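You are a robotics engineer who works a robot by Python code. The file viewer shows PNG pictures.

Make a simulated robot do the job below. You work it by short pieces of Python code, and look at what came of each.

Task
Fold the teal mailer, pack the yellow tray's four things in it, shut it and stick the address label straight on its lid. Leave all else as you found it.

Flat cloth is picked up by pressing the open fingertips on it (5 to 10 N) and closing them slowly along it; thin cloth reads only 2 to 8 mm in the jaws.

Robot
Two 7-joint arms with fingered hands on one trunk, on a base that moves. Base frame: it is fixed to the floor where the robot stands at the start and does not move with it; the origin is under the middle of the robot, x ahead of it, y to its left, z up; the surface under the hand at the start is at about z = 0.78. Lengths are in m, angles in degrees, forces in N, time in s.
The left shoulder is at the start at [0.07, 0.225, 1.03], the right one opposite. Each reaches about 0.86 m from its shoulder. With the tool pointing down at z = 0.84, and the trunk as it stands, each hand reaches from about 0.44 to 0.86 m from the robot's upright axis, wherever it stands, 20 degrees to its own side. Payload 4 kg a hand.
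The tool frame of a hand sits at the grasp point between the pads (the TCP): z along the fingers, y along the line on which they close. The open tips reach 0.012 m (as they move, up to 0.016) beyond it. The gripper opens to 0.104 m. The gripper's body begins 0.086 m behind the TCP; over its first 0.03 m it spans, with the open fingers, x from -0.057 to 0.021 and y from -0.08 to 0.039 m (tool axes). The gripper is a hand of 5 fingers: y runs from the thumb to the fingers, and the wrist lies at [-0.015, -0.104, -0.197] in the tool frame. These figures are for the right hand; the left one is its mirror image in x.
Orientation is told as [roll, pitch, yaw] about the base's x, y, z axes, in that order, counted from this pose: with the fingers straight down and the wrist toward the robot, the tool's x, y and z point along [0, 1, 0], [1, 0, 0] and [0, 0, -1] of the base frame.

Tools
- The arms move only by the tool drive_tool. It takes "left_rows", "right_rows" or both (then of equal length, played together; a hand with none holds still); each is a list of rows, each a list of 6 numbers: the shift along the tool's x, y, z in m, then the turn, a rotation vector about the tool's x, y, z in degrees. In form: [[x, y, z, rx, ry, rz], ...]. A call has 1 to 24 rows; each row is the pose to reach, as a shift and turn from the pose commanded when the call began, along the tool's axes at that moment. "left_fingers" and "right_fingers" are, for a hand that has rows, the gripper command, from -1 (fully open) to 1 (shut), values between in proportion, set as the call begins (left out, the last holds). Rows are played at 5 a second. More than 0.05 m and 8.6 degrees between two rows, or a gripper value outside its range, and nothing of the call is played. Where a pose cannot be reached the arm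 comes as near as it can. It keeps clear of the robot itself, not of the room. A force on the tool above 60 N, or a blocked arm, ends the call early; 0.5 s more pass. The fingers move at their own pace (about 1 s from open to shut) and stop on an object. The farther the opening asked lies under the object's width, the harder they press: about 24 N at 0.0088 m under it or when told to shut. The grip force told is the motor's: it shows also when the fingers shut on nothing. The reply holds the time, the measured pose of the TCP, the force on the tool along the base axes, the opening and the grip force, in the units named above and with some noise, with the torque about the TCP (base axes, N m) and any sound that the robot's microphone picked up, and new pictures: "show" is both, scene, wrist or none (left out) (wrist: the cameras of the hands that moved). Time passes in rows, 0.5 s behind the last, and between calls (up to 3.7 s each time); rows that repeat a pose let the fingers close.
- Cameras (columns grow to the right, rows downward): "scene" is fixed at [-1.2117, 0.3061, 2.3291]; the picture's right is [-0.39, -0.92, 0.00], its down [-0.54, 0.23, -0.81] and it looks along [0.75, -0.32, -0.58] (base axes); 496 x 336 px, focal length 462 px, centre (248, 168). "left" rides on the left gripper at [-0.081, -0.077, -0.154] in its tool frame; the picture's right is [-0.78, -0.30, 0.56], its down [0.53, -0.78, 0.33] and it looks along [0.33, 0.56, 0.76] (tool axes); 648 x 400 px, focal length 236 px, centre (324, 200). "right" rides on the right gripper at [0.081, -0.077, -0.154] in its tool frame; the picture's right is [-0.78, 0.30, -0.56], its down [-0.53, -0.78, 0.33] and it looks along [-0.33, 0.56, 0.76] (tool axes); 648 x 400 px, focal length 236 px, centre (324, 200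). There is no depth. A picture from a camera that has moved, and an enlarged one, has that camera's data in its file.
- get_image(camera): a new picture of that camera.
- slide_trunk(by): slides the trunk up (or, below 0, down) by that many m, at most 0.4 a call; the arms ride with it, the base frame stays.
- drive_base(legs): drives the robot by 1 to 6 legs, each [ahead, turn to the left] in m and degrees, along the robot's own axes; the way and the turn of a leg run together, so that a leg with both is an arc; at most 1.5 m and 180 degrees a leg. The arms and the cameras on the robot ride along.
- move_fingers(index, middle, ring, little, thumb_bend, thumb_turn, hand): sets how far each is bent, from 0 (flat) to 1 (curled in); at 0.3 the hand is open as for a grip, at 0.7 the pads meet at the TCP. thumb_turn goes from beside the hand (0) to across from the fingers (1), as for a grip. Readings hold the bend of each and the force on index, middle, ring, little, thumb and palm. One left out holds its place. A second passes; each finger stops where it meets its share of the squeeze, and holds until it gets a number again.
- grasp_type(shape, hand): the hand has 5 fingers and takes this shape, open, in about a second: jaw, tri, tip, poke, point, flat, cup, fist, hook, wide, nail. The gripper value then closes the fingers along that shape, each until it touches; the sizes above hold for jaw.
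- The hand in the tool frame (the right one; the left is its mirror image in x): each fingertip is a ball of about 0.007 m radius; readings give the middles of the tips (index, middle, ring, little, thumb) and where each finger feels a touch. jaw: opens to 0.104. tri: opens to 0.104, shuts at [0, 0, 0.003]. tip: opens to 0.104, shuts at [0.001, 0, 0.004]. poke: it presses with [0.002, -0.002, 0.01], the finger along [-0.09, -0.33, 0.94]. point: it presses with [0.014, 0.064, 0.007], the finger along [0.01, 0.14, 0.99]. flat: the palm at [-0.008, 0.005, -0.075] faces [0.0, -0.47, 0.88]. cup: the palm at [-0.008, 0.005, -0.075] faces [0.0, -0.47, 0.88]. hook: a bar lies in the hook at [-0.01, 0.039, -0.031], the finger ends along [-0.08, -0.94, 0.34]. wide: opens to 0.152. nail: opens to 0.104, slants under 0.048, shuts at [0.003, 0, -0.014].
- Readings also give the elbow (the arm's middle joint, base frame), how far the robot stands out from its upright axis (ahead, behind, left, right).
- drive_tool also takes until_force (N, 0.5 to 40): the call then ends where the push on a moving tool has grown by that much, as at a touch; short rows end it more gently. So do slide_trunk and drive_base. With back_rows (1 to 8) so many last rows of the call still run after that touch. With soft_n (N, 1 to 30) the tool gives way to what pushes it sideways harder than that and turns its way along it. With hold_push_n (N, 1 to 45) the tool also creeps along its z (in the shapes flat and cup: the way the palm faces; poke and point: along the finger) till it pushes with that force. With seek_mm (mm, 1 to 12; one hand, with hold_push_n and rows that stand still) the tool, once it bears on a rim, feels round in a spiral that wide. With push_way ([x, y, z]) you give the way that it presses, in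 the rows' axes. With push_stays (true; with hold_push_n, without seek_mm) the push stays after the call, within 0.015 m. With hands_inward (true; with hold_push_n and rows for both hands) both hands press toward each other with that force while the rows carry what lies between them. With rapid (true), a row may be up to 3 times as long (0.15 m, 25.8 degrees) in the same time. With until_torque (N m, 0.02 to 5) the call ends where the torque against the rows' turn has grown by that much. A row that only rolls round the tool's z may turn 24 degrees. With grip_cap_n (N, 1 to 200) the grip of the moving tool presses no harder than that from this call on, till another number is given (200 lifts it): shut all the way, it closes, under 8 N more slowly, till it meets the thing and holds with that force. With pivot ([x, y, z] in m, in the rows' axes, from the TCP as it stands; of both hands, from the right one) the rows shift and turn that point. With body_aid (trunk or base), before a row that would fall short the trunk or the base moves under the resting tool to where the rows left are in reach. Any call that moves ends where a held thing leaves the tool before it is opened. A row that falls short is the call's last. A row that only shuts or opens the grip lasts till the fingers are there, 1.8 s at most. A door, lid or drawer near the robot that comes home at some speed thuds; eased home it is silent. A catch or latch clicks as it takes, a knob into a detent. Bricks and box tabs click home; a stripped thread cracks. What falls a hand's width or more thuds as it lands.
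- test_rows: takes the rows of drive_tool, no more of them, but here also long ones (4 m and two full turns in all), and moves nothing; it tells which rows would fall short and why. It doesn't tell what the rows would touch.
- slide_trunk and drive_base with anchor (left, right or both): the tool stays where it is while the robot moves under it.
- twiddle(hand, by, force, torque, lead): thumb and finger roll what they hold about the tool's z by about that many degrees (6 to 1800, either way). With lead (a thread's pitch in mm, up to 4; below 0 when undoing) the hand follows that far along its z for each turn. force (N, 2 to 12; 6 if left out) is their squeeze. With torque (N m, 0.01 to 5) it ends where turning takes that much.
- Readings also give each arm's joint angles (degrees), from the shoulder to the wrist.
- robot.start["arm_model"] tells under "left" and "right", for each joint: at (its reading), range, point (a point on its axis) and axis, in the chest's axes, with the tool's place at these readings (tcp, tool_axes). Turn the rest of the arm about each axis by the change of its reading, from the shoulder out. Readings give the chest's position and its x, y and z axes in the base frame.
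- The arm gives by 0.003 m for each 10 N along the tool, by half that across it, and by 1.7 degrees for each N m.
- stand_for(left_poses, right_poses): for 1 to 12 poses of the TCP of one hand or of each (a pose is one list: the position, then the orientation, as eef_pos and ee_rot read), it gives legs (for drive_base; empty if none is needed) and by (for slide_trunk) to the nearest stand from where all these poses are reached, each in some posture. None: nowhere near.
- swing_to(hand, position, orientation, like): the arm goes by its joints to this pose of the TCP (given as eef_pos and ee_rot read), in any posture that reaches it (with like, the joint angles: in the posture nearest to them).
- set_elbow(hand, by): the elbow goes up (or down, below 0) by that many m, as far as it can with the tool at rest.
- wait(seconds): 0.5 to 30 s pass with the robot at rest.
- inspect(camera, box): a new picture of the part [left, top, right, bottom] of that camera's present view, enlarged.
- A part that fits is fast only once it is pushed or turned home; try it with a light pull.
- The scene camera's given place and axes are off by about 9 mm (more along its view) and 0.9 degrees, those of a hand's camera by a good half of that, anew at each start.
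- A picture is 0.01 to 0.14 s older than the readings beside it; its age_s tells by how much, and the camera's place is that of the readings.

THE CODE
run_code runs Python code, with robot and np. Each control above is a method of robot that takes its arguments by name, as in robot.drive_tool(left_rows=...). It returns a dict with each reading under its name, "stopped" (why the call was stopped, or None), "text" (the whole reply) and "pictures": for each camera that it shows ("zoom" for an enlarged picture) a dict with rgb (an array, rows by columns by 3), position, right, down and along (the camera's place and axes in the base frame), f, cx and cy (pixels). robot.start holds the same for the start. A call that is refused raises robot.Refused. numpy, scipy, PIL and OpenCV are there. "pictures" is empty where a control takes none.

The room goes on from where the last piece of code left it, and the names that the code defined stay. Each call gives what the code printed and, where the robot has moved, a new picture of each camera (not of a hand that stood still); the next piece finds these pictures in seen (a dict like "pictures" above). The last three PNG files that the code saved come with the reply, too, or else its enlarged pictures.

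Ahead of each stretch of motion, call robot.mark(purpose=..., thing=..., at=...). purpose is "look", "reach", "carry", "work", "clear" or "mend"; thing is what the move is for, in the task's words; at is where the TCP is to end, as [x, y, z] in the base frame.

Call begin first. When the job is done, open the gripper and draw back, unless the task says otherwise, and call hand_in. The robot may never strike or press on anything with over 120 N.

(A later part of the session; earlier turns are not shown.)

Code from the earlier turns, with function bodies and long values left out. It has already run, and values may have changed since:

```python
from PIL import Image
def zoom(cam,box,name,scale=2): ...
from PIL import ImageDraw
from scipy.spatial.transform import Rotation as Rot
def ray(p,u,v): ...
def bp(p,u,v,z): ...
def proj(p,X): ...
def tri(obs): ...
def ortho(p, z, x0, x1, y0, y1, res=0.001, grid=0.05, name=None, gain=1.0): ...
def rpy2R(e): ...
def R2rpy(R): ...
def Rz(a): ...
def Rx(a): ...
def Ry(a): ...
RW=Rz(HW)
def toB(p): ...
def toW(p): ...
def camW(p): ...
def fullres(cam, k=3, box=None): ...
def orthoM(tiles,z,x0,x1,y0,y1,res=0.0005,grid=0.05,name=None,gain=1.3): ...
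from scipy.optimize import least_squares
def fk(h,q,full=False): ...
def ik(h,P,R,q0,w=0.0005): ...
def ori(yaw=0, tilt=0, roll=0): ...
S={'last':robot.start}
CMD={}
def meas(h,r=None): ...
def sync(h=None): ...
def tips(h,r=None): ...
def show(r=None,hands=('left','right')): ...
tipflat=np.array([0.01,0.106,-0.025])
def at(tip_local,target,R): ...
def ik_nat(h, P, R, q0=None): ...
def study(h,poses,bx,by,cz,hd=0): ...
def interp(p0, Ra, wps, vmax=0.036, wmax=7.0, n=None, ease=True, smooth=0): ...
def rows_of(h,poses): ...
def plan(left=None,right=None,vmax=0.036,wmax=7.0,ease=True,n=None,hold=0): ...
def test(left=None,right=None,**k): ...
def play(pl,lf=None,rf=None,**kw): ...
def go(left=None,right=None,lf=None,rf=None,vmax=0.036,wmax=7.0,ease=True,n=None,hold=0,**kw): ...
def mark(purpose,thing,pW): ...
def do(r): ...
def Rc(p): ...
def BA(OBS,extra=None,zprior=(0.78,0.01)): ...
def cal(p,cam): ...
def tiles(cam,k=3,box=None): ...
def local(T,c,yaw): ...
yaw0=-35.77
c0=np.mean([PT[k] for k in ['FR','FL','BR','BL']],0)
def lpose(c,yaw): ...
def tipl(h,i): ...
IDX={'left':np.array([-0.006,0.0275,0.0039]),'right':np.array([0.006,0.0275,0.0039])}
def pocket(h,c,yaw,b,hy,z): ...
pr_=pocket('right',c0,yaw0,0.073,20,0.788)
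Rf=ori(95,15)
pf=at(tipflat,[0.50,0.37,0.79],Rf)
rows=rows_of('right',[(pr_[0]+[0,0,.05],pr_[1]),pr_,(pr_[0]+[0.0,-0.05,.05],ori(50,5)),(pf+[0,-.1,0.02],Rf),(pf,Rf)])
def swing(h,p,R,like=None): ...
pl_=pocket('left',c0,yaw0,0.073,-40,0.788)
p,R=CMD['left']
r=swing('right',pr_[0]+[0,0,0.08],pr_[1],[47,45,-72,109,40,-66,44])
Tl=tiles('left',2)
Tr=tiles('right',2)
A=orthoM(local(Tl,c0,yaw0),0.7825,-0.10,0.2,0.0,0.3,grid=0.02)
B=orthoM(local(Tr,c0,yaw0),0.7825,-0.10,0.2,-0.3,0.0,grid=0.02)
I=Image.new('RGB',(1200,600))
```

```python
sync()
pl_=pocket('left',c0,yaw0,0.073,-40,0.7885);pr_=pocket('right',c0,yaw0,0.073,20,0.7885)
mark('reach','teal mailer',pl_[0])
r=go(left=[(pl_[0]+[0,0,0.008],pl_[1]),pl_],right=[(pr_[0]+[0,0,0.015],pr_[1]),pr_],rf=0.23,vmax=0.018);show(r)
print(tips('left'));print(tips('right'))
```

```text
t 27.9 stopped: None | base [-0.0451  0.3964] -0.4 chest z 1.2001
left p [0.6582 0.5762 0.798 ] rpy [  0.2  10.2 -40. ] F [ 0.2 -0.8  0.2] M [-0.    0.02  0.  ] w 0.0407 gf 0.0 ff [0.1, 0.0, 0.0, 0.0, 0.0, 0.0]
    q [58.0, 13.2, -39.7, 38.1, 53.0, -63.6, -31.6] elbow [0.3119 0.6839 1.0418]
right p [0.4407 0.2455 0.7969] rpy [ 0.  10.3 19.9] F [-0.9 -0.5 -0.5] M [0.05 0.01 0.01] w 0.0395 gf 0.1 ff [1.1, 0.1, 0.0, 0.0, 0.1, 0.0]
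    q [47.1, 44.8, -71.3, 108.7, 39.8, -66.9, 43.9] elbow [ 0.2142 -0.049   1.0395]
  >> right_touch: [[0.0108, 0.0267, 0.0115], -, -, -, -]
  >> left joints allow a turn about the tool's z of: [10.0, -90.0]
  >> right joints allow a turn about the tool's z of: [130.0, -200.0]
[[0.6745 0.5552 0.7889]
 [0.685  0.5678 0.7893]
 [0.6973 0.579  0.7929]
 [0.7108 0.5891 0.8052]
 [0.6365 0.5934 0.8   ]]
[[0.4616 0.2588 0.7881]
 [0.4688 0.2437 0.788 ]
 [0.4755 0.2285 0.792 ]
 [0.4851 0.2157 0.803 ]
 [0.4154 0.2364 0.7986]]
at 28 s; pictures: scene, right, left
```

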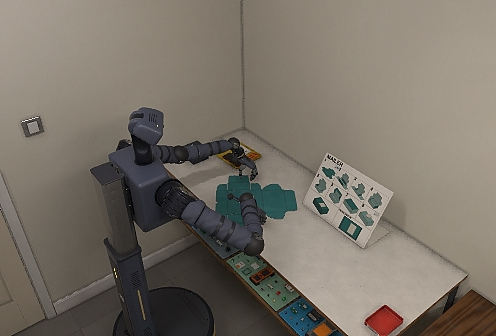

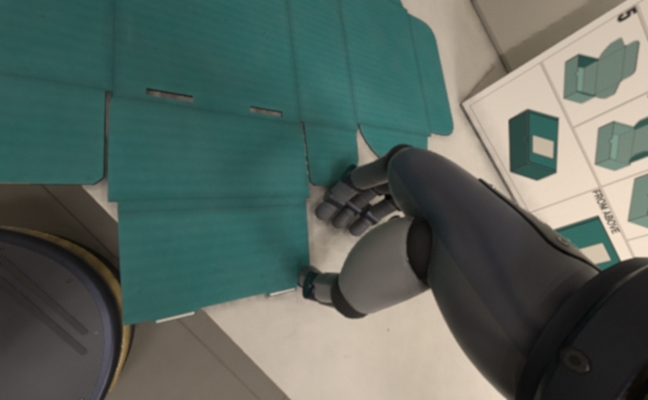

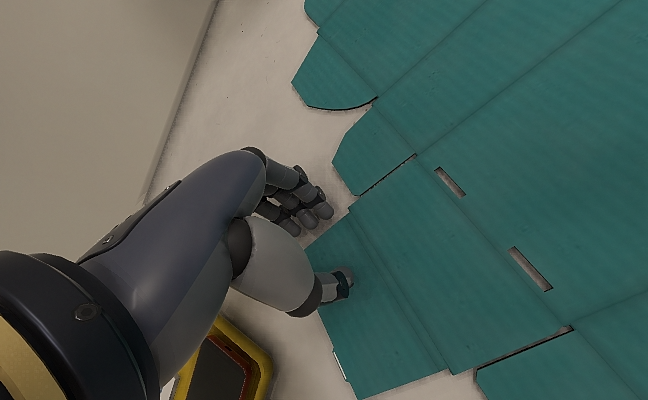

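```python
cT=np.array([0.386,0.45,0])
qr0=c0+Rz(yaw0)@[0.064,-0.181,0];qr1=cT+[0.064,-0.181,0]
WL=[];WR=[]
for f in np.linspace(0,1,9):
    y=yaw0*(1-f);c=qr0+(qr1-qr0)*f-Rz(y)@[0.064,-0.181,0]
    WL.append(pocket('left',c,y,0.064,-40+32*f,0.7882));WR.append(pocket('right',c,y,0.064,20,0.7887))
mark('work','teal mailer',WL[-1][0])
L=interp(*CMD['left'],WL,vmax=0.015);Rr=interp(*CMD['right'],WR,n=len(L))
r=play({'left':L,'right':Rr});show(r)
print(tips('left')[0],tips('right')[0])
Tl=tiles('left',2);Tr=tiles('right',2)
orthoM(Tl,0.7825,0.22,0.62,0.40,0.74,grid=0.02,name='a.png');orthoM(Tr,0.7825,0.22,0.62,0.16,0.5,grid=0.02,name='b.png')
```

```text
t 32.0 stopped: None | base [-0.0451  0.3964] -0.4 chest z 1.1992
left p [0.4241 0.6431 0.7987] rpy [ 0.1  9.8 -8.3] F [ 0.3 -0.1  1.8] M [-0.06 -0.08  0.  ] w 0.0415 gf 0.1 ff [2.2, 0.0, 0.1, 0.0, 0.0, 0.0]
    q [15.5, 45.7, -31.0, 113.7, 33.6, -75.5, 31.2] elbow [0.1062 0.8489 0.9751]
right p [0.4272 0.2557 0.7963] rpy [ 0.  10.3 19.9] F [-0.  -0.1  0.6] M [ 0.03 -0.02  0.  ] w 0.0406 gf 0.1 ff [0.7, 0.1, 0.0, 0.0, 0.1, 0.0]
    q [46.2, 44.5, -71.6, 111.4, 38.0, -68.6, 46.2] elbow [ 0.2074 -0.0492  1.0284]
  >> left_touch: [[-0.0066, 0.0266, 0.0103], -, -, -, -]
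  >> right_touch: [[0.0093, 0.0282, 0.0124], -, -, -, -]
  >> left joints allow a turn about the tool's z of: [200.0, -60.0]
  >> right joints allow a turn about the tool's z of: [130.0, -200.0]
[0.4491 0.6337 0.7898] [0.4491 0.2695 0.7878]
at 32 s; pictures: scene, right, left, a.png, b.png
```

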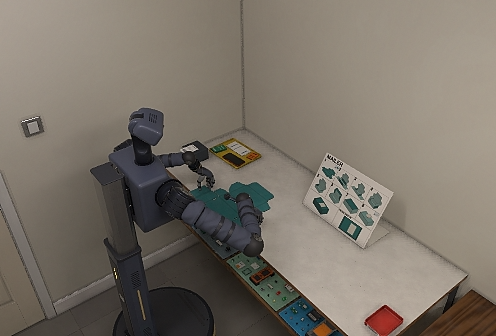

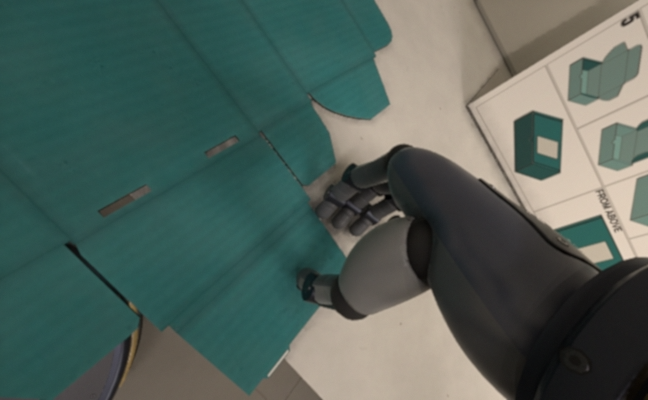

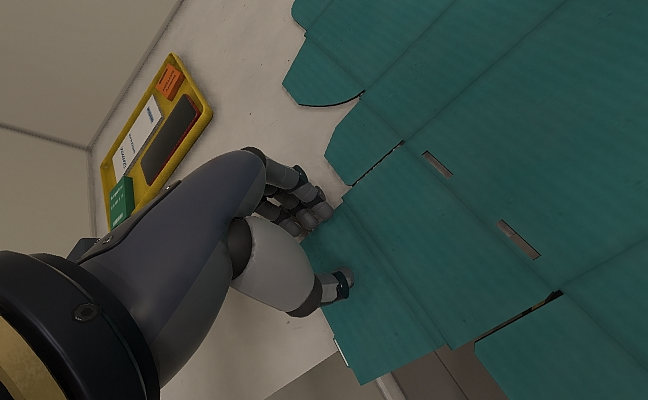

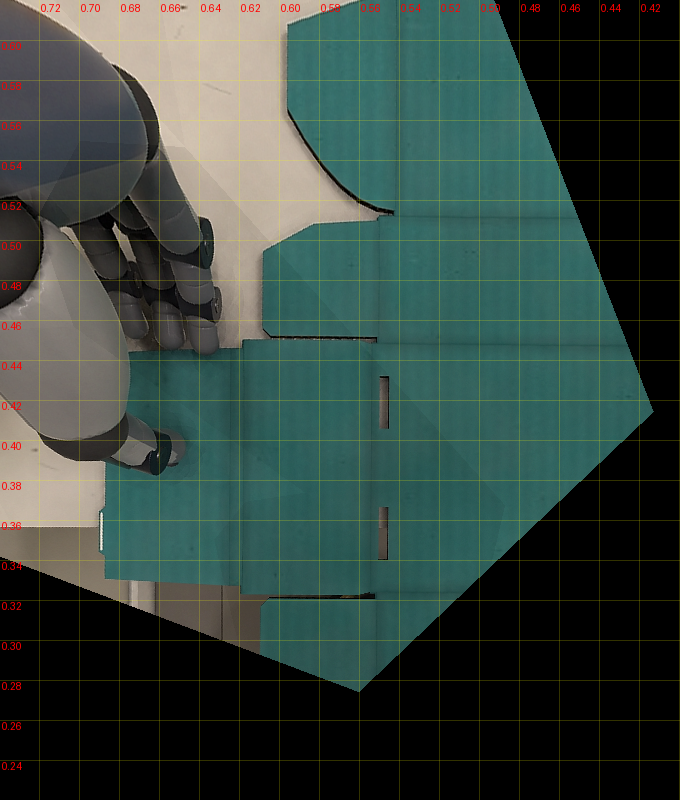

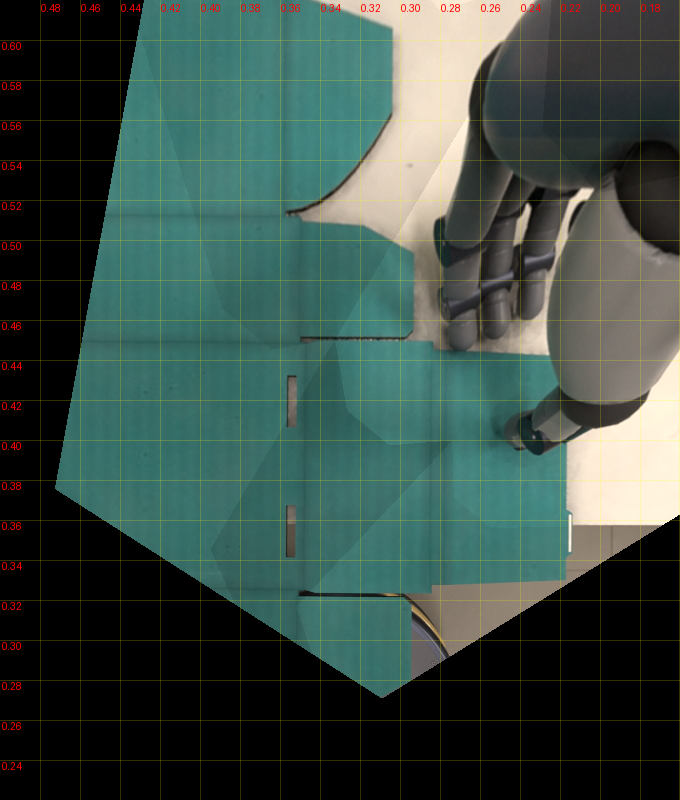

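```python
BC=np.array([0.3862,0.4512,0.7825])   # base centre, top face
def B(b,a,h=0.): return BC+np.array([b,a,h])
sync()
pH=B(-0.021,0.055,0.0122);RH=ori(0,-1.0)
mark('reach','teal mailer',pH)
pl,Rl=CMD['left'];pr,Rr=CMD['right']
Rf=ori(90,15);pf=np.array([0.505,0.15,0.865])
wl=[(pl+[0.002,0,0.02],Rl),(pH+[0,0.02,0.025],RH),(pH+[0,0,0.004],RH)]
wr=[(pr+[0.004,0,0.025],Rr),(pf,Rf)]
test(left=wl,right=wr)
r=go(left=wl,right=wr);show(r)
r=do(robot.grasp_type(shape='flat',hand='right'));show(r,['right']);print(r['right_fingertips'],r['right_bend']);print(tips('right'))
```

```text
13 rows: every row is in reach
left fingertips at the last pose, as now bent (base frame): [[0.582, -0.255, 0.793], [0.599, -0.251, 0.793], [0.615, -0.248, 0.797], [0.631, -0.246, 0.809], [0.574, -0.2, 0.795]]
right fingertips at the last pose, as now bent (base frame): [[0.297, -0.438, 0.869], [0.301, -0.455, 0.869], [0.305, -0.47, 0.873], [0.308, -0.486, 0.885], [0.246, -0.458, 0.856]]
t 35.0 stopped: None | base [-0.0451  0.3964] -0.4 chest z 1.2013
left p [0.366  0.5061 0.7979] rpy [0.  1.  0.3] F [ 0.8  0.3 -0.6] M [-0.01 -0.02 -0.02] w 0.0414 gf 0.0 ff [0.0, 0.0, 0.0, 0.0, 0.1, 0.1]
    q [10.5, 28.7, -46.1, 125.6, -0.7, -88.2, 52.9] elbow [0.0946 0.7655 0.9112]
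right p [0.5043 0.151  0.866 ] rpy [ -0.2 -15.2  90.3] F [0.6 0.2 0.3] M [-0.01  0.02 -0.01] w 0.0406 gf 0.1 ff [0.0, 0.1, 0.0, 0.0, 0.1, 0.1]
    q [52.8, 47.8, -57.5, 68.7, 118.8, -74.9, -85.6] elbow [ 0.2181 -0.0608  1.069 ]
  >> left joints allow a turn about the tool's z of: [260.0, -60.0]
  >> right joints allow a turn about the tool's z of: [60.0, -100.0]
t 35.9 stopped: None | base [-0.0451  0.3964] -0.4 chest z 1.2013
right p [0.5039 0.1511 0.8663] rpy [ -0.1 -15.   90.2] F [-0.2 -0.4  0.3] M [-0.01 -0.01  0.01] w 0.0958 gf 0.1 ff [0.0, 0.0, 0.0, 0.0, 0.0, 0.0]
    q [52.8, 47.9, -57.5, 69.0, 118.7, -74.8, -85.3] elbow [ 0.2176 -0.0621  1.0706]
[[0.0115, 0.0943, -0.0222], [-0.0106, 0.1004, -0.0128], [-0.0334, 0.0948, -0.0212], [-0.0536, 0.0721, -0.0318], [0.0448, 0.0541, -0.046]] [0.03, 0.05, 0.01, 0.07, 0.33, 0.06]
[[0.4921 0.2365 0.9121]
 [0.5141 0.2448 0.9047]
 [0.537  0.2373 0.9114]
 [0.5572 0.2127 0.9158]
 [0.4589 0.1914 0.9247]]
at 36 s; pictures: scene, right, left
```

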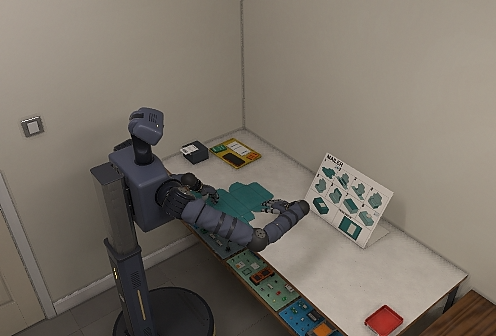

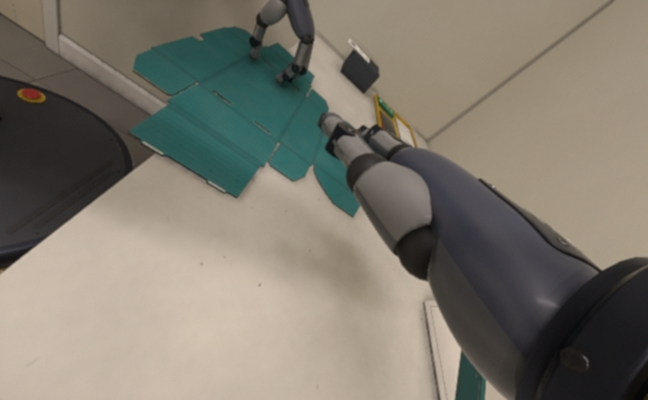

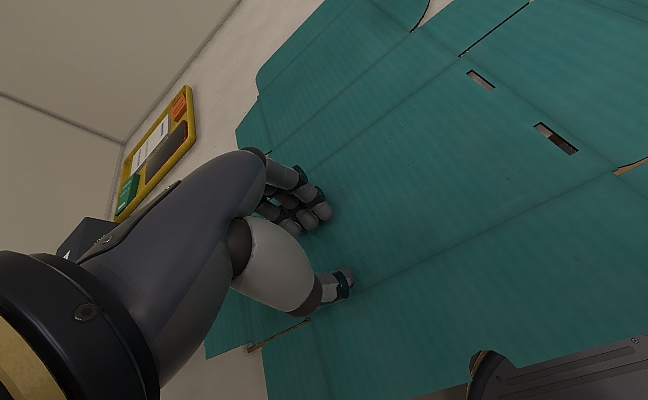

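```python
def rot_about(pose,pivot,Rm):
    p,R=pose;pivot=np.asarray(pivot,float)
    return pivot+Rm@(p-pivot),Rm@R
mark('work','teal mailer',pH+[-0.005,0,0])
sync('left')
PH0=(pH-[0,0,0.001],RH)
EDGE=[0.357,0.5,0.780]
wl=[PH0]+[rot_about(PH0,EDGE,Ry(-a)) for a in (6,12,18)]
L=[PH0,PH0]+interp(*PH0,wl[1:],wmax=3.0)
r=play({'left':L},hold_push_n=6,push_stays=True);show(r,['left']);print(r['right_fingertips'])
zoom('right',[130,0,420,230],'a.png');zoom('scene',[180,160,310,245],'b.png')
```

```text
t 38.2 stopped: None | base [-0.0451  0.3964] -0.4 chest z 1.2013
left p [0.3601 0.506  0.7961] rpy [  0.  -17.1  -0.1] F [-1.   0.8  6. ] M [-0.03  0.07  0.  ] w 0.0403 gf 0.0 ff [1.9, 0.0, 0.1, 0.0, 4.7, 0.0]
    q [0.4, 32.3, -51.1, 127.6, -26.7, -73.2, 62.4] elbow [0.0421 0.7813 0.9133]
  >> left_touch: [[-0.0105, 0.0296, 0.012], -, -, -, [-0.0042, -0.03, 0.0124]]
  >> left joints allow a turn about the tool's z of: [310.0, -80.0]
[[0.0115, 0.0962, -0.025], [-0.0106, 0.1058, -0.0187], [-0.032, 0.0944, -0.0199], [-0.0551, 0.0749, -0.0359], [0.0396, 0.0556, -0.0476]]
at 38 s; pictures: scene, right, left, a.png, b.png
```

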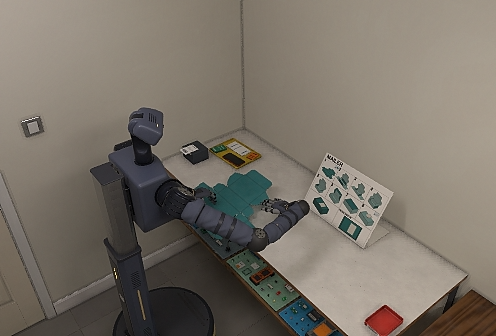

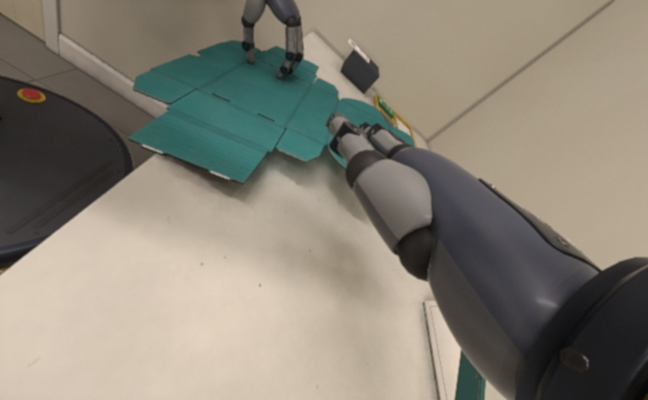

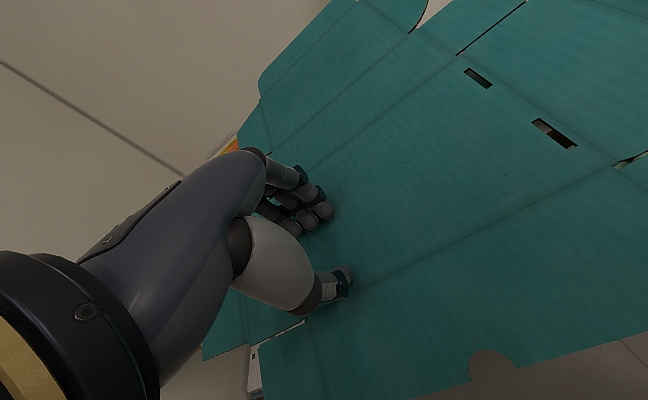

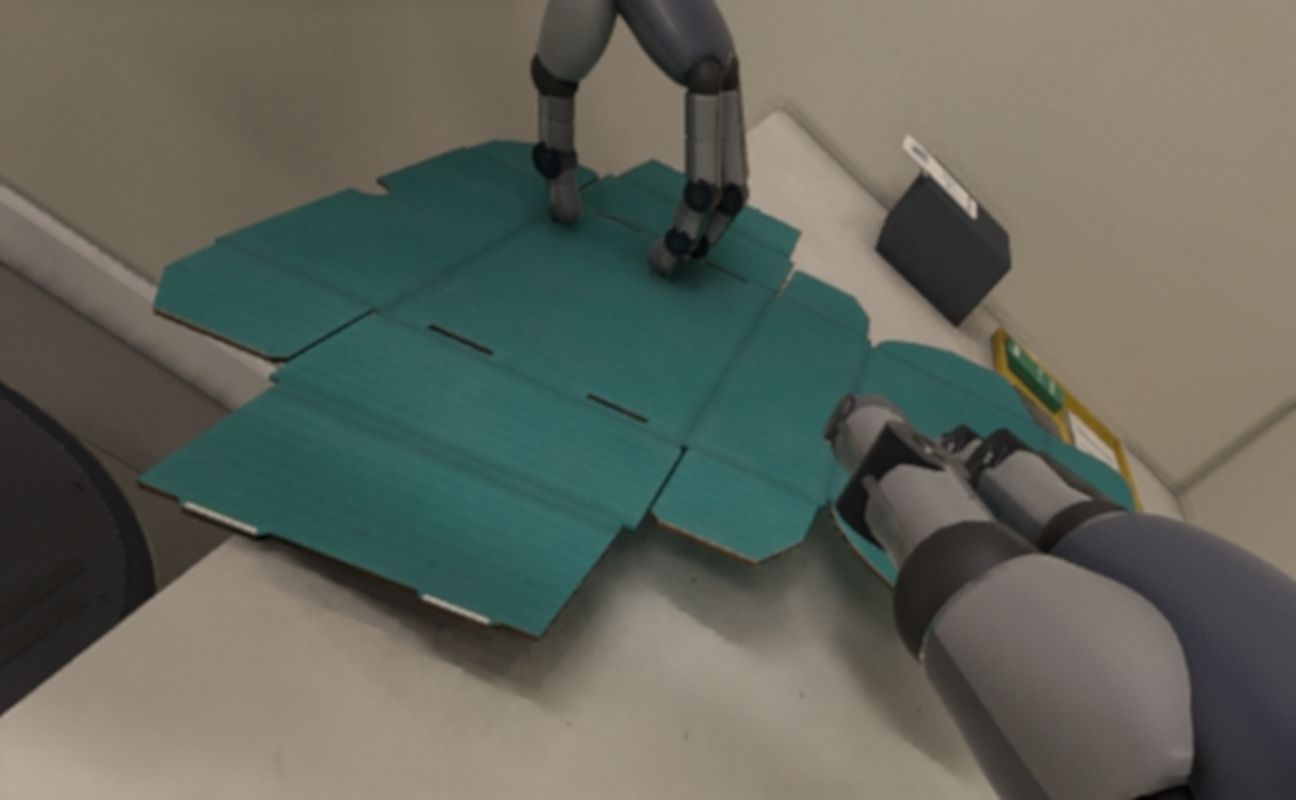

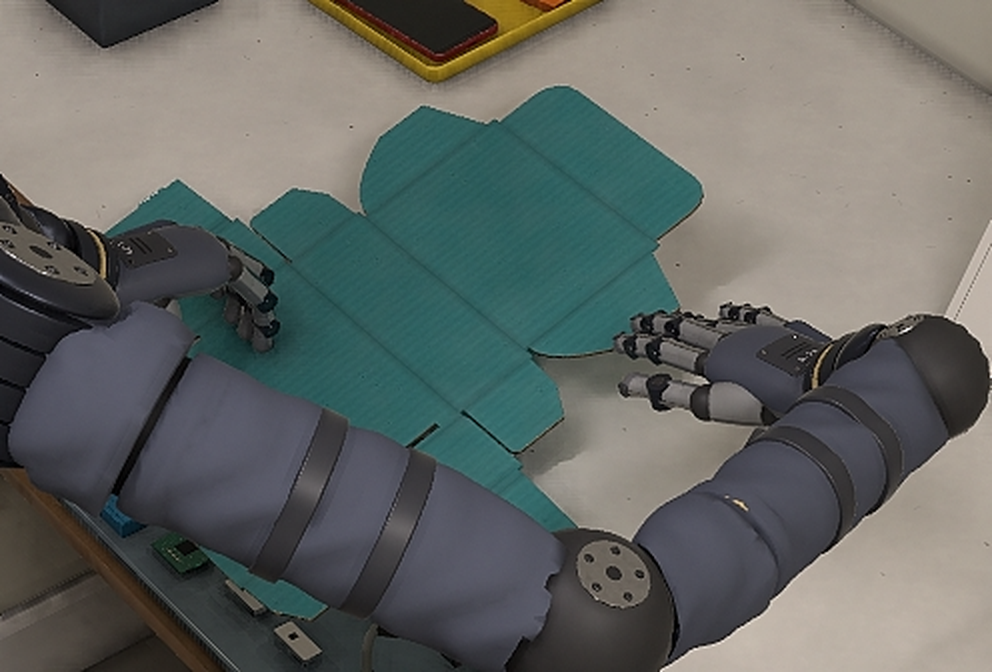

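```python
HB=0.062;HE=0.1005;HS=0.103;HH=0.0635;LL=0.1205;LW=0.0925
def hinge(pt,ax,deg):
    T=np.eye(4);R=Rot.from_rotvec(np.array(ax,float)*np.radians(deg)).as_matrix();T[:3,:3]=R;T[:3,3]=np.array(pt)-R@np.array(pt);return T
def model(st):
    g=lambda k:st.get(k,0.)
    T0=np.eye(4);T0[:3,:3]=Rz(g('yaw'));T0[:3,3]=[st['x'],st['y'],0.7814]
    T0=hinge([0.357,0,0.780],[0,-1,0],g('tilt'))@T0
    P={};T={}
    def add(n,Tm,poly): T[n]=Tm;P[n]=(np.c_[np.array(poly),np.zeros(len(poly)),np.ones(len(poly))]@Tm.T)[:,:3]
    add('base',T0,[(-HB,-HS),(-HB,HS),(HB,HS),(HB,-HS)])
    for nm,s in (('F',-1),('B',1)):
        Tw=T0@hinge([s*HB,0,0],[0,-s,0],g(nm))
        add(nm,Tw,[(s*HB,-HE),(s*(HB+HH),-HE),(s*(HB+HH),HE),(s*HB,HE)])
        for sd,t in (('l',1),('r',-1)):
            add(nm+sd,Tw@hinge([0,t*HE,0],[t,0,0],g(nm+sd)),[(s*.0645,t*HE),(s*.123,t*HE),(s*.1205,t*.132),(s*.107,t*.1565),(s*.068,t*.1565),(s*.0645,t*.153)])
    for sd,t in (('l',1),('r',-1)):
        To=T0@hinge([0,t*HS,0],[t,0,0],g('O'+sd));add('O'+sd,To,[(-.063,t*HS),(-.063,t*.1665),(.063,t*.1665),(.063,t*HS)])
        Ts=To@hinge([0,t*.1665,0],[t,0,0],g('S'+sd));add('S'+sd,Ts,[(-.059,t*.1665),(-.059,t*.1725),(.059,t*.1725),(.059,t*.1665)])
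        add('I'+sd,Ts@hinge([0,t*.1725,0],[t,0,0],g('I'+sd)),[(-.059,t*.1725),(-.056,t*.2335),(.056,t*.2335),(.059,t*.1725)])
    b1=HB+HH;Tl_=T['B']@hinge([b1,0,0],[0,-1,0],g('L'));add('L',Tl_,[(b1,-LW),(b1+LL,-LW),(b1+LL,LW),(b1,LW)])
    for sd,t in (('l',1),('r',-1)):
        add('W'+sd,Tl_@hinge([0,t*LW,0],[t,0,0],g('W'+sd)),[(.127,t*LW),(.238,t*LW),(.219,t*.1465),(.178,t*.1465),(.156,t*.133),(.139,t*.118),(.130,t*.104)])
    add('T',Tl_@hinge([b1+LL,0,0],[0,-1,0],g('T')),[(.246,-.0875),(.282,-.0875),(.296,-.082),(.302,-.067),(.302,.067),(.296,.082),(.282,.0875),(.246,.0875)])
    return P,T
def view(cam,box=None):
    if box is None: box=[0,0,496,336] if cam=='scene' else [0,0,648,400]
    return cal(camW(robot.inspect(camera=cam,box=[float(x) for x in box])['pictures']['zoom']),cam)
def overlay(p,st,name,scale=2,gain=1.3,pts=None):
    im=Image.fromarray(np.clip(p['rgb']*float(gain),0,255).astype(np.uint8));im=im.resize((im.width*scale,im.height*scale),Image.LANCZOS);D=ImageDraw.Draw(im,'RGBA')
    if st:
        for n,poly in model(st)[0].items():
            if (((poly-p['position'])@p['along'])<0.01).any(): continue
            uv=proj(p,poly)*scale;D.line([tuple(x) for x in np.r_[uv,uv[:1]]],fill=(255,60,60,170),width=1)
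    for X in (pts if pts is not None else []):
        u,v=proj(p,X)*scale;D.ellipse([u-4,v-4,u+4,v+4],outline=(255,255,0,255))
    im.save(name);return p
def fit(st,keys,obs,scale=2):
    # obs: (picture, panel, vertex index, u, v) in the enlarged overlay's pixels
    def f(x):
        s=dict(st);s.update(zip(keys,x));P=model(s)[0]
        return np.concatenate([proj(p,P[n][i])*scale-[u,v] for p,n,i,u,v in obs]+[1e-3*(x-x0)])
    x0=np.array([st.get(k,0.) for k in keys],float)
    s_=least_squares(f,x0,x_scale=[0.001 if k in 'xy' else 1 for k in keys]);s=dict(st);s.update({k:float(np.round(v,4 if k in 'xy' else 1)) for k,v in zip(keys,s_.x)})
    print(s,'res',np.round(s_.fun[:2*len(obs)],1));return s
ST=dict(x=0.3862,y=0.4512,tilt=17.5,B=-3,L=-2,Or=-1)
vr=overlay(view('right',[130,0,420,230]),ST,'a.png');vs=overlay(view('scene',[180,160,310,245]),ST,'b.png')
```

```text
at 38 s; pictures: a.png, b.png
```

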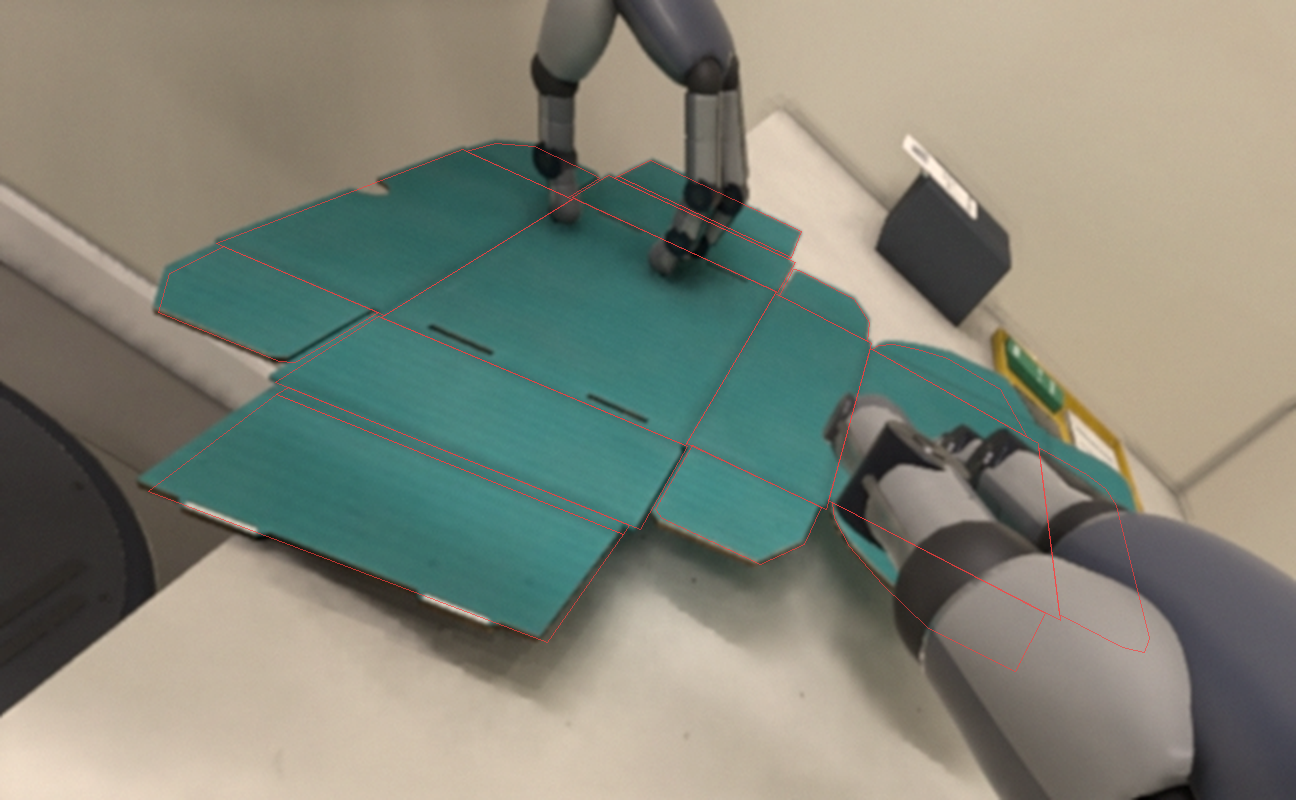

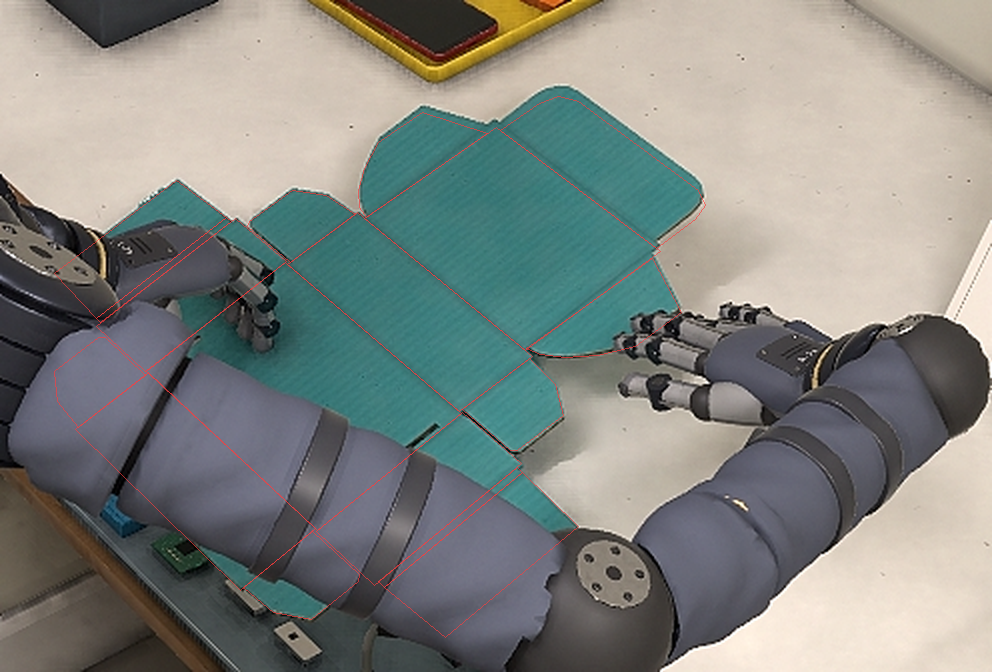

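```python
FI=np.array([0.0115,0.096,-0.0245])
def fi(b,a,h,yaw,tilt,roll=0,tip=None):
    R=ori(yaw,tilt,roll);return B(b,a,h)-R@(FI if tip is None else tip),R
def rel(h,new_from_meas):
    return new_from_meas
wr=[fi(0.111,-0.20,0.035,93,18),fi(0.111,-0.175,0.014,95,19),fi(0.108,-0.10,0.013,100,18),fi(0.100,-0.088,0.024,108,15)]
test(right=wr,vmax=0.025)
mark('reach','teal mailer',wr[-1][0])
r=go(right=wr,vmax=0.025);show(r);print(tips('right')-BC)
vr=overlay(view('right',[130,0,520,240]),ST,'a.png');vs=overlay(view('scene',[180,160,310,245]),ST,'b.png')
```

```text
11 rows: every row is in reach
right fingertips at the last pose, as now bent (base frame): [[0.473, -0.378, 0.808], [0.495, -0.392, 0.805], [0.496, -0.416, 0.803], [0.49, -0.447, 0.813], [0.42, -0.379, 0.819]]
t 40.9 stopped: None | base [-0.0451  0.3964] -0.4 chest z 1.2009
left p [0.3616 0.5058 0.7963] rpy [  0.  -17.5   0. ] F [-1.7  2.6  4.9] M [-0.08 -0.19  0.05] w 0.0423 gf 0.0 ff [5.4, 0.8, 0.0, 0.1, 0.1, 0.0]
    q [0.2, 32.3, -51.1, 127.8, -27.2, -73.1, 62.5] elbow [0.0421 0.7813 0.9133]
right p [0.5229 0.2844 0.7582] rpy [ -0.1 -14.9 108.1] F [-0.4 -1.3 -1.6] M [-0.02  0.01 -0.01] w 0.0957 gf 0.0 ff [2.1, 0.0, 0.1, 0.1, 0.0, 0.0]
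    q [56.6, 17.1, -64.8, 33.8, 113.2, -81.3, -107.3] elbow [0.2978 0.0908 1.0296]
  >> left_touch: [[-0.0102, 0.0289, 0.0118], [0.0075, 0.0257, 0.0118], -, -, -]
  >> right_touch: [[0.0134, 0.0688, -0.0606], -, -, -, -]
  >> right joints allow a turn about the tool's z of: [60.0, -10.0]
[[ 0.0988 -0.0877  0.0235]
 [ 0.1164 -0.0709  0.021 ]
 [ 0.1399 -0.0748  0.0202]
 [ 0.1694 -0.0897  0.0297]
 [ 0.0861 -0.1396  0.0359]]
at 41 s; pictures: scene, right, a.png, b.png
```

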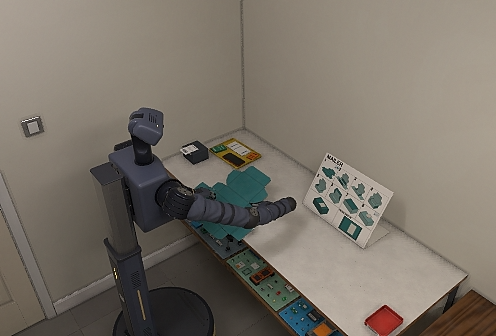

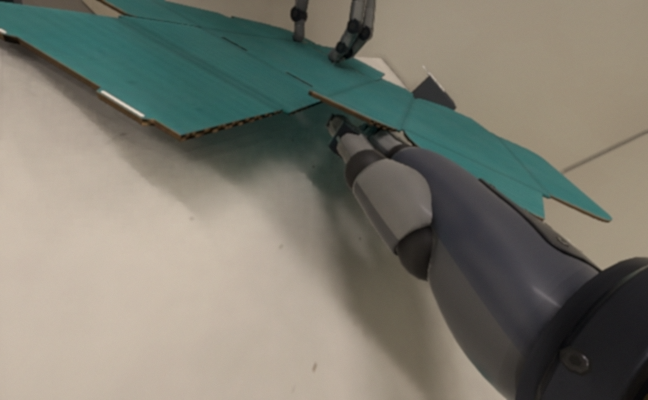

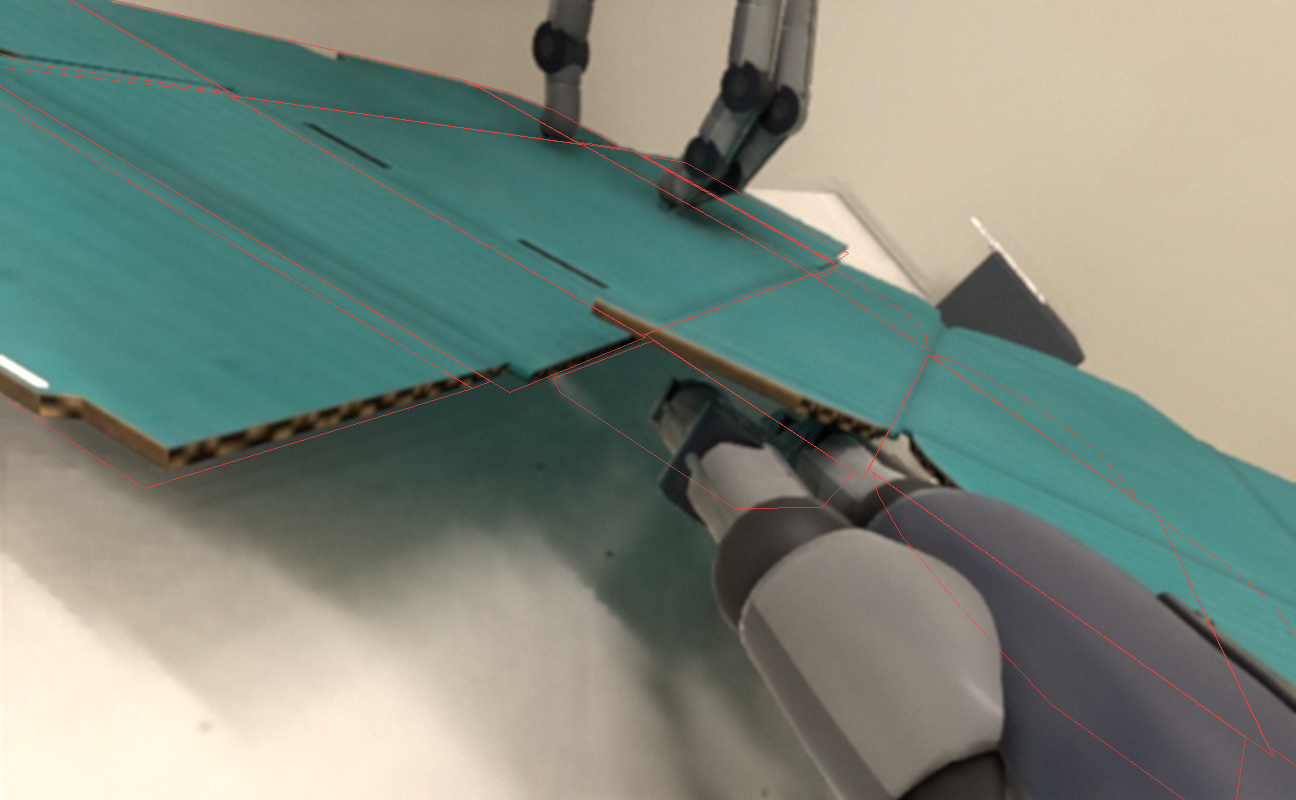

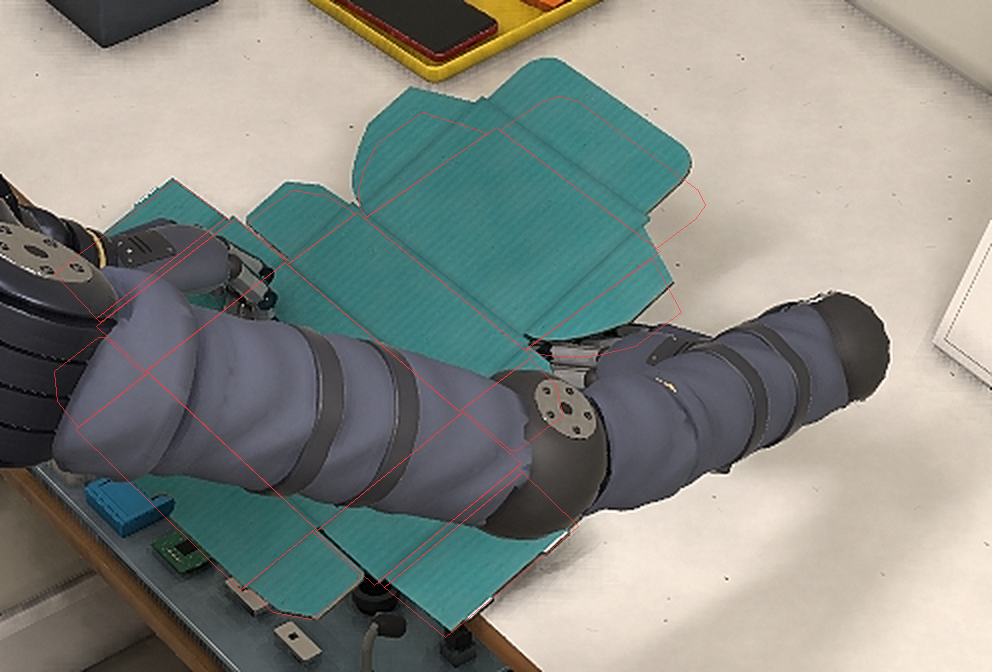

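```python
mark('work','teal mailer',pH)
sync('left')
def lh(b,a,h,yaw,tilt,roll=0):
    R=ori(yaw,tilt,roll);return B(b,a,h)-R@np.array([-0.006,0.0285,0.0039]),R
P0=CMD['left']
wl=[rot_about(P0,EDGE,Ry(a)) for a in (6,12)]+[lh(0.007,0.049,0.0095,0,-4)]
r=go(left=wl,wmax=2.7,hold=2,hold_push_n=13,push_stays=True);show(r);print(tips('left')-BC);print(r['left_bend'],r['right_bend'])
ST=dict(x=0.3862,y=0.4512,tilt=0,B=42,L=-1)
vr=overlay(view('right',[130,0,520,240]),ST,'a.png');vs=overlay(view('scene',[180,140,310,230]),ST,'b.png');vl=overlay(view('left'),ST,'c.png')
```

```text
t 43.6 stopped: None | base [-0.0451  0.3964] -0.4 chest z 1.1996
left p [0.367  0.5057 0.8052] rpy [-0.2  3.1  0.2] F [-1.9  3.5 17.7] M [-0.05 -0.41  0.09] w 0.0393 gf 0.1 ff [13.7, 3.6, 0.1, 0.1, 0.1, 0.1]
    q [11.2, 27.5, -43.8, 125.7, 2.4, -90.6, 50.6] elbow [0.1031 0.7602 0.9104]
right p [0.5221 0.2842 0.7585] rpy [ -0.3 -14.7 107.9] F [ 2.6 -2.7 -4.2] M [-0.09 -0.05  0.  ] w 0.0957 gf 0.0 ff [5.5, 0.0, 0.2, 0.0, 0.0, 0.1]
    q [56.6, 17.2, -64.9, 33.8, 113.1, -81.1, -107.2] elbow [0.2978 0.0908 1.0296]
  >> left_mean force: [1.59, 1.95, 14.53]
  >> left_touch: [[-0.0096, 0.0254, 0.0113], [0.0074, 0.0256, 0.0123], -, -, -]
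  >> right_mean force: [-1.02, -0.91, -3.79]
  >> right_touch: [[0.0135, 0.0893, -0.0469], -, -, -, -]
  >> left joints allow a turn about the tool's z of: [250.0, -60.0]
[[ 0.0058  0.0487  0.0184]
 [ 0.0076  0.0653  0.0172]
 [ 0.0093  0.0818  0.021 ]
 [ 0.0115  0.0984  0.0335]
 [-0.0471  0.0543  0.0214]]
[0.56, 0.55, 0.55, 0.55, 0.55, 1.0] [0.01, 0.01, 0.0, 0.0, 0.7, 0.0]
at 44 s; pictures: scene, left, a.png, b.png, c.png
```

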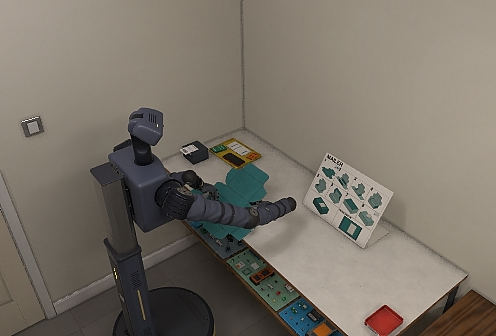

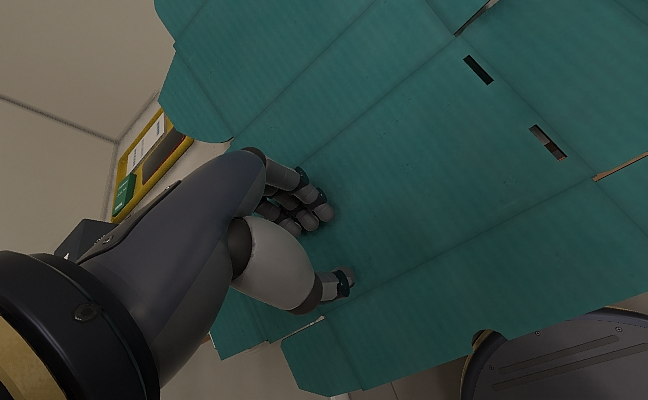

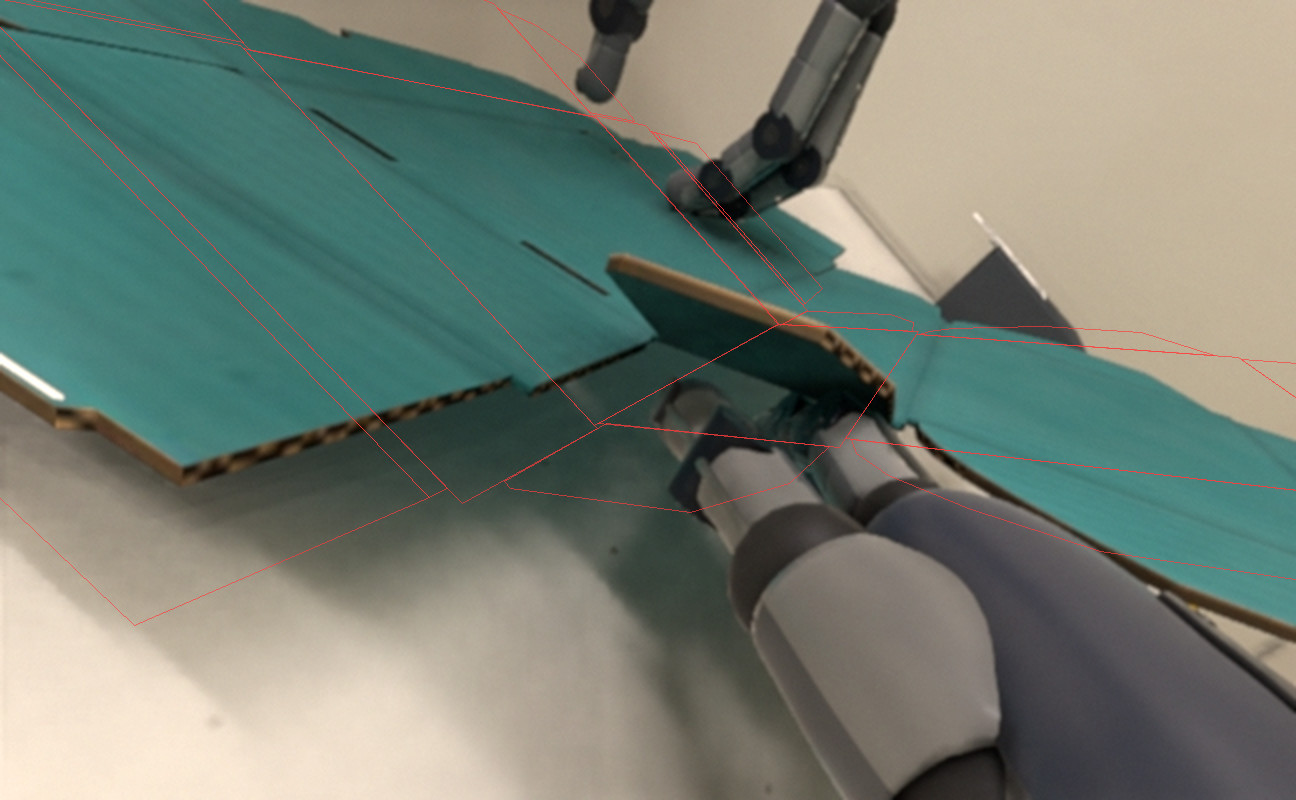

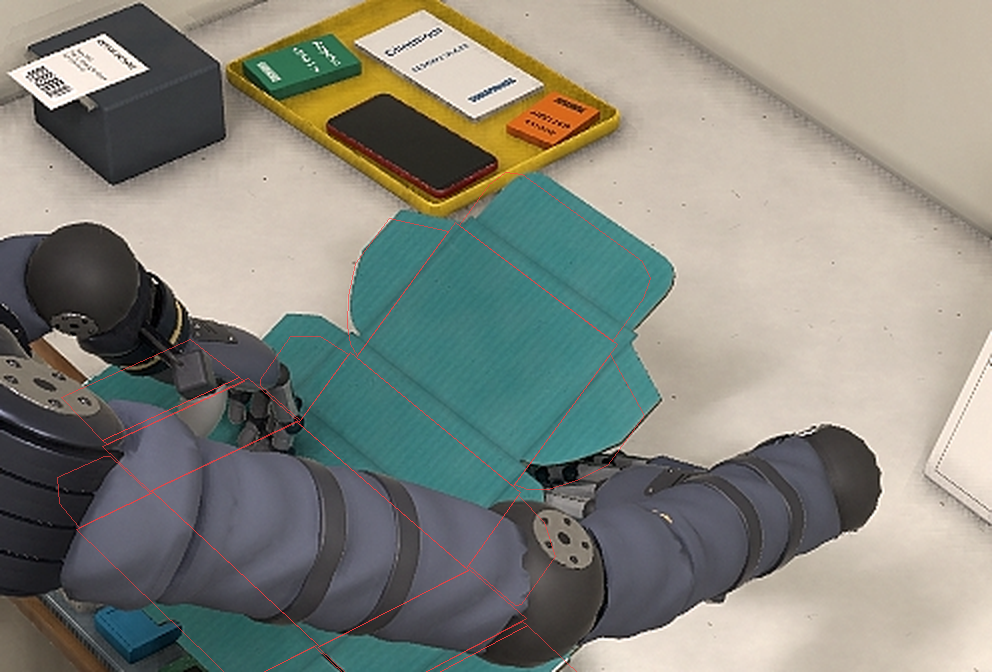

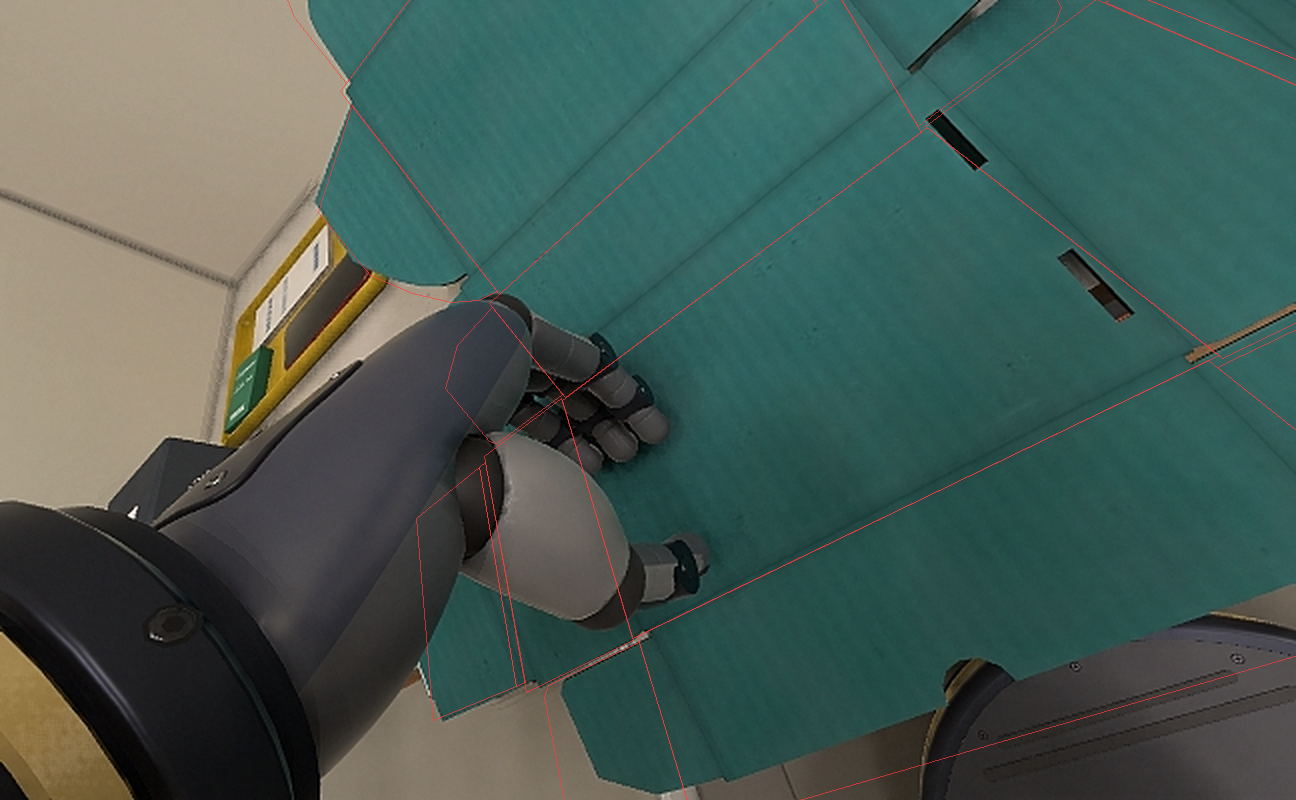

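```python
r=do(robot.drive_tool(left_rows=[[0,0,0,0,0,0]]*7,hold_push_n=23,push_stays=True));sync('left');show(r);print(tips('left')-BC);print(r['left_bend'],r['right_bend'])
vr=overlay(view('right',[130,0,520,240]),ST,'a.png');vs=overlay(view('scene',[180,140,310,230]),ST,'b.png');vl=overlay(view('left'),ST,'c.png')
```

```text
t 45.8 stopped: None | base [-0.0451  0.3964] -0.4 chest z 1.2003
left p [0.3658 0.5056 0.8028] rpy [-0.8  2.7 -0. ] F [-4.8  3.1 24. ] M [-0.12 -0.55  0.03] w 0.0384 gf 0.1 ff [22.0, 2.7, 0.1, 0.0, 0.0, 0.0]
    q [10.7, 27.7, -43.7, 125.7, 2.1, -89.8, 50.8] elbow [0.0987 0.7624 0.9079]
right p [0.522  0.2844 0.7584] rpy [ -0.3 -14.2 108.2] F [ 2.8 -1.6 -7.1] M [-0.28 -0.09 -0.07] w 0.0 gf 0.1 ff [6.8, 0.0, 0.0, 0.0, 0.0, 0.0]
    q [56.8, 16.9, -65.1, 33.6, 112.8, -81.1, -107.3] elbow [0.2999 0.0931 1.0299]
  >> left_mean force: [1.37, 4.87, 21.24]
  >> left_touch: [[-0.0108, 0.0269, 0.0124], [0.009, 0.026, 0.0124], -, -, -]
  >> right_mean force: [-1.3, -2.55, -5.63]
  >> right_touch: [[0.014, 0.0865, -0.0423], -, -, -, -]
  >> left joints allow a turn about the tool's z of: [250.0, -60.0]
[[ 0.0059  0.0481  0.0153]
 [ 0.0076  0.0658  0.0139]
 [ 0.0082  0.0816  0.0185]
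 [ 0.0104  0.0983  0.0309]
 [-0.0483  0.0543  0.0188]]
[0.55, 0.54, 0.55, 0.55, 0.55, 1.0] [0.0, 0.01, 0.0, 0.0, 0.7, 0.0]
at 46 s; pictures: scene, right, a.png, b.png, c.png
```

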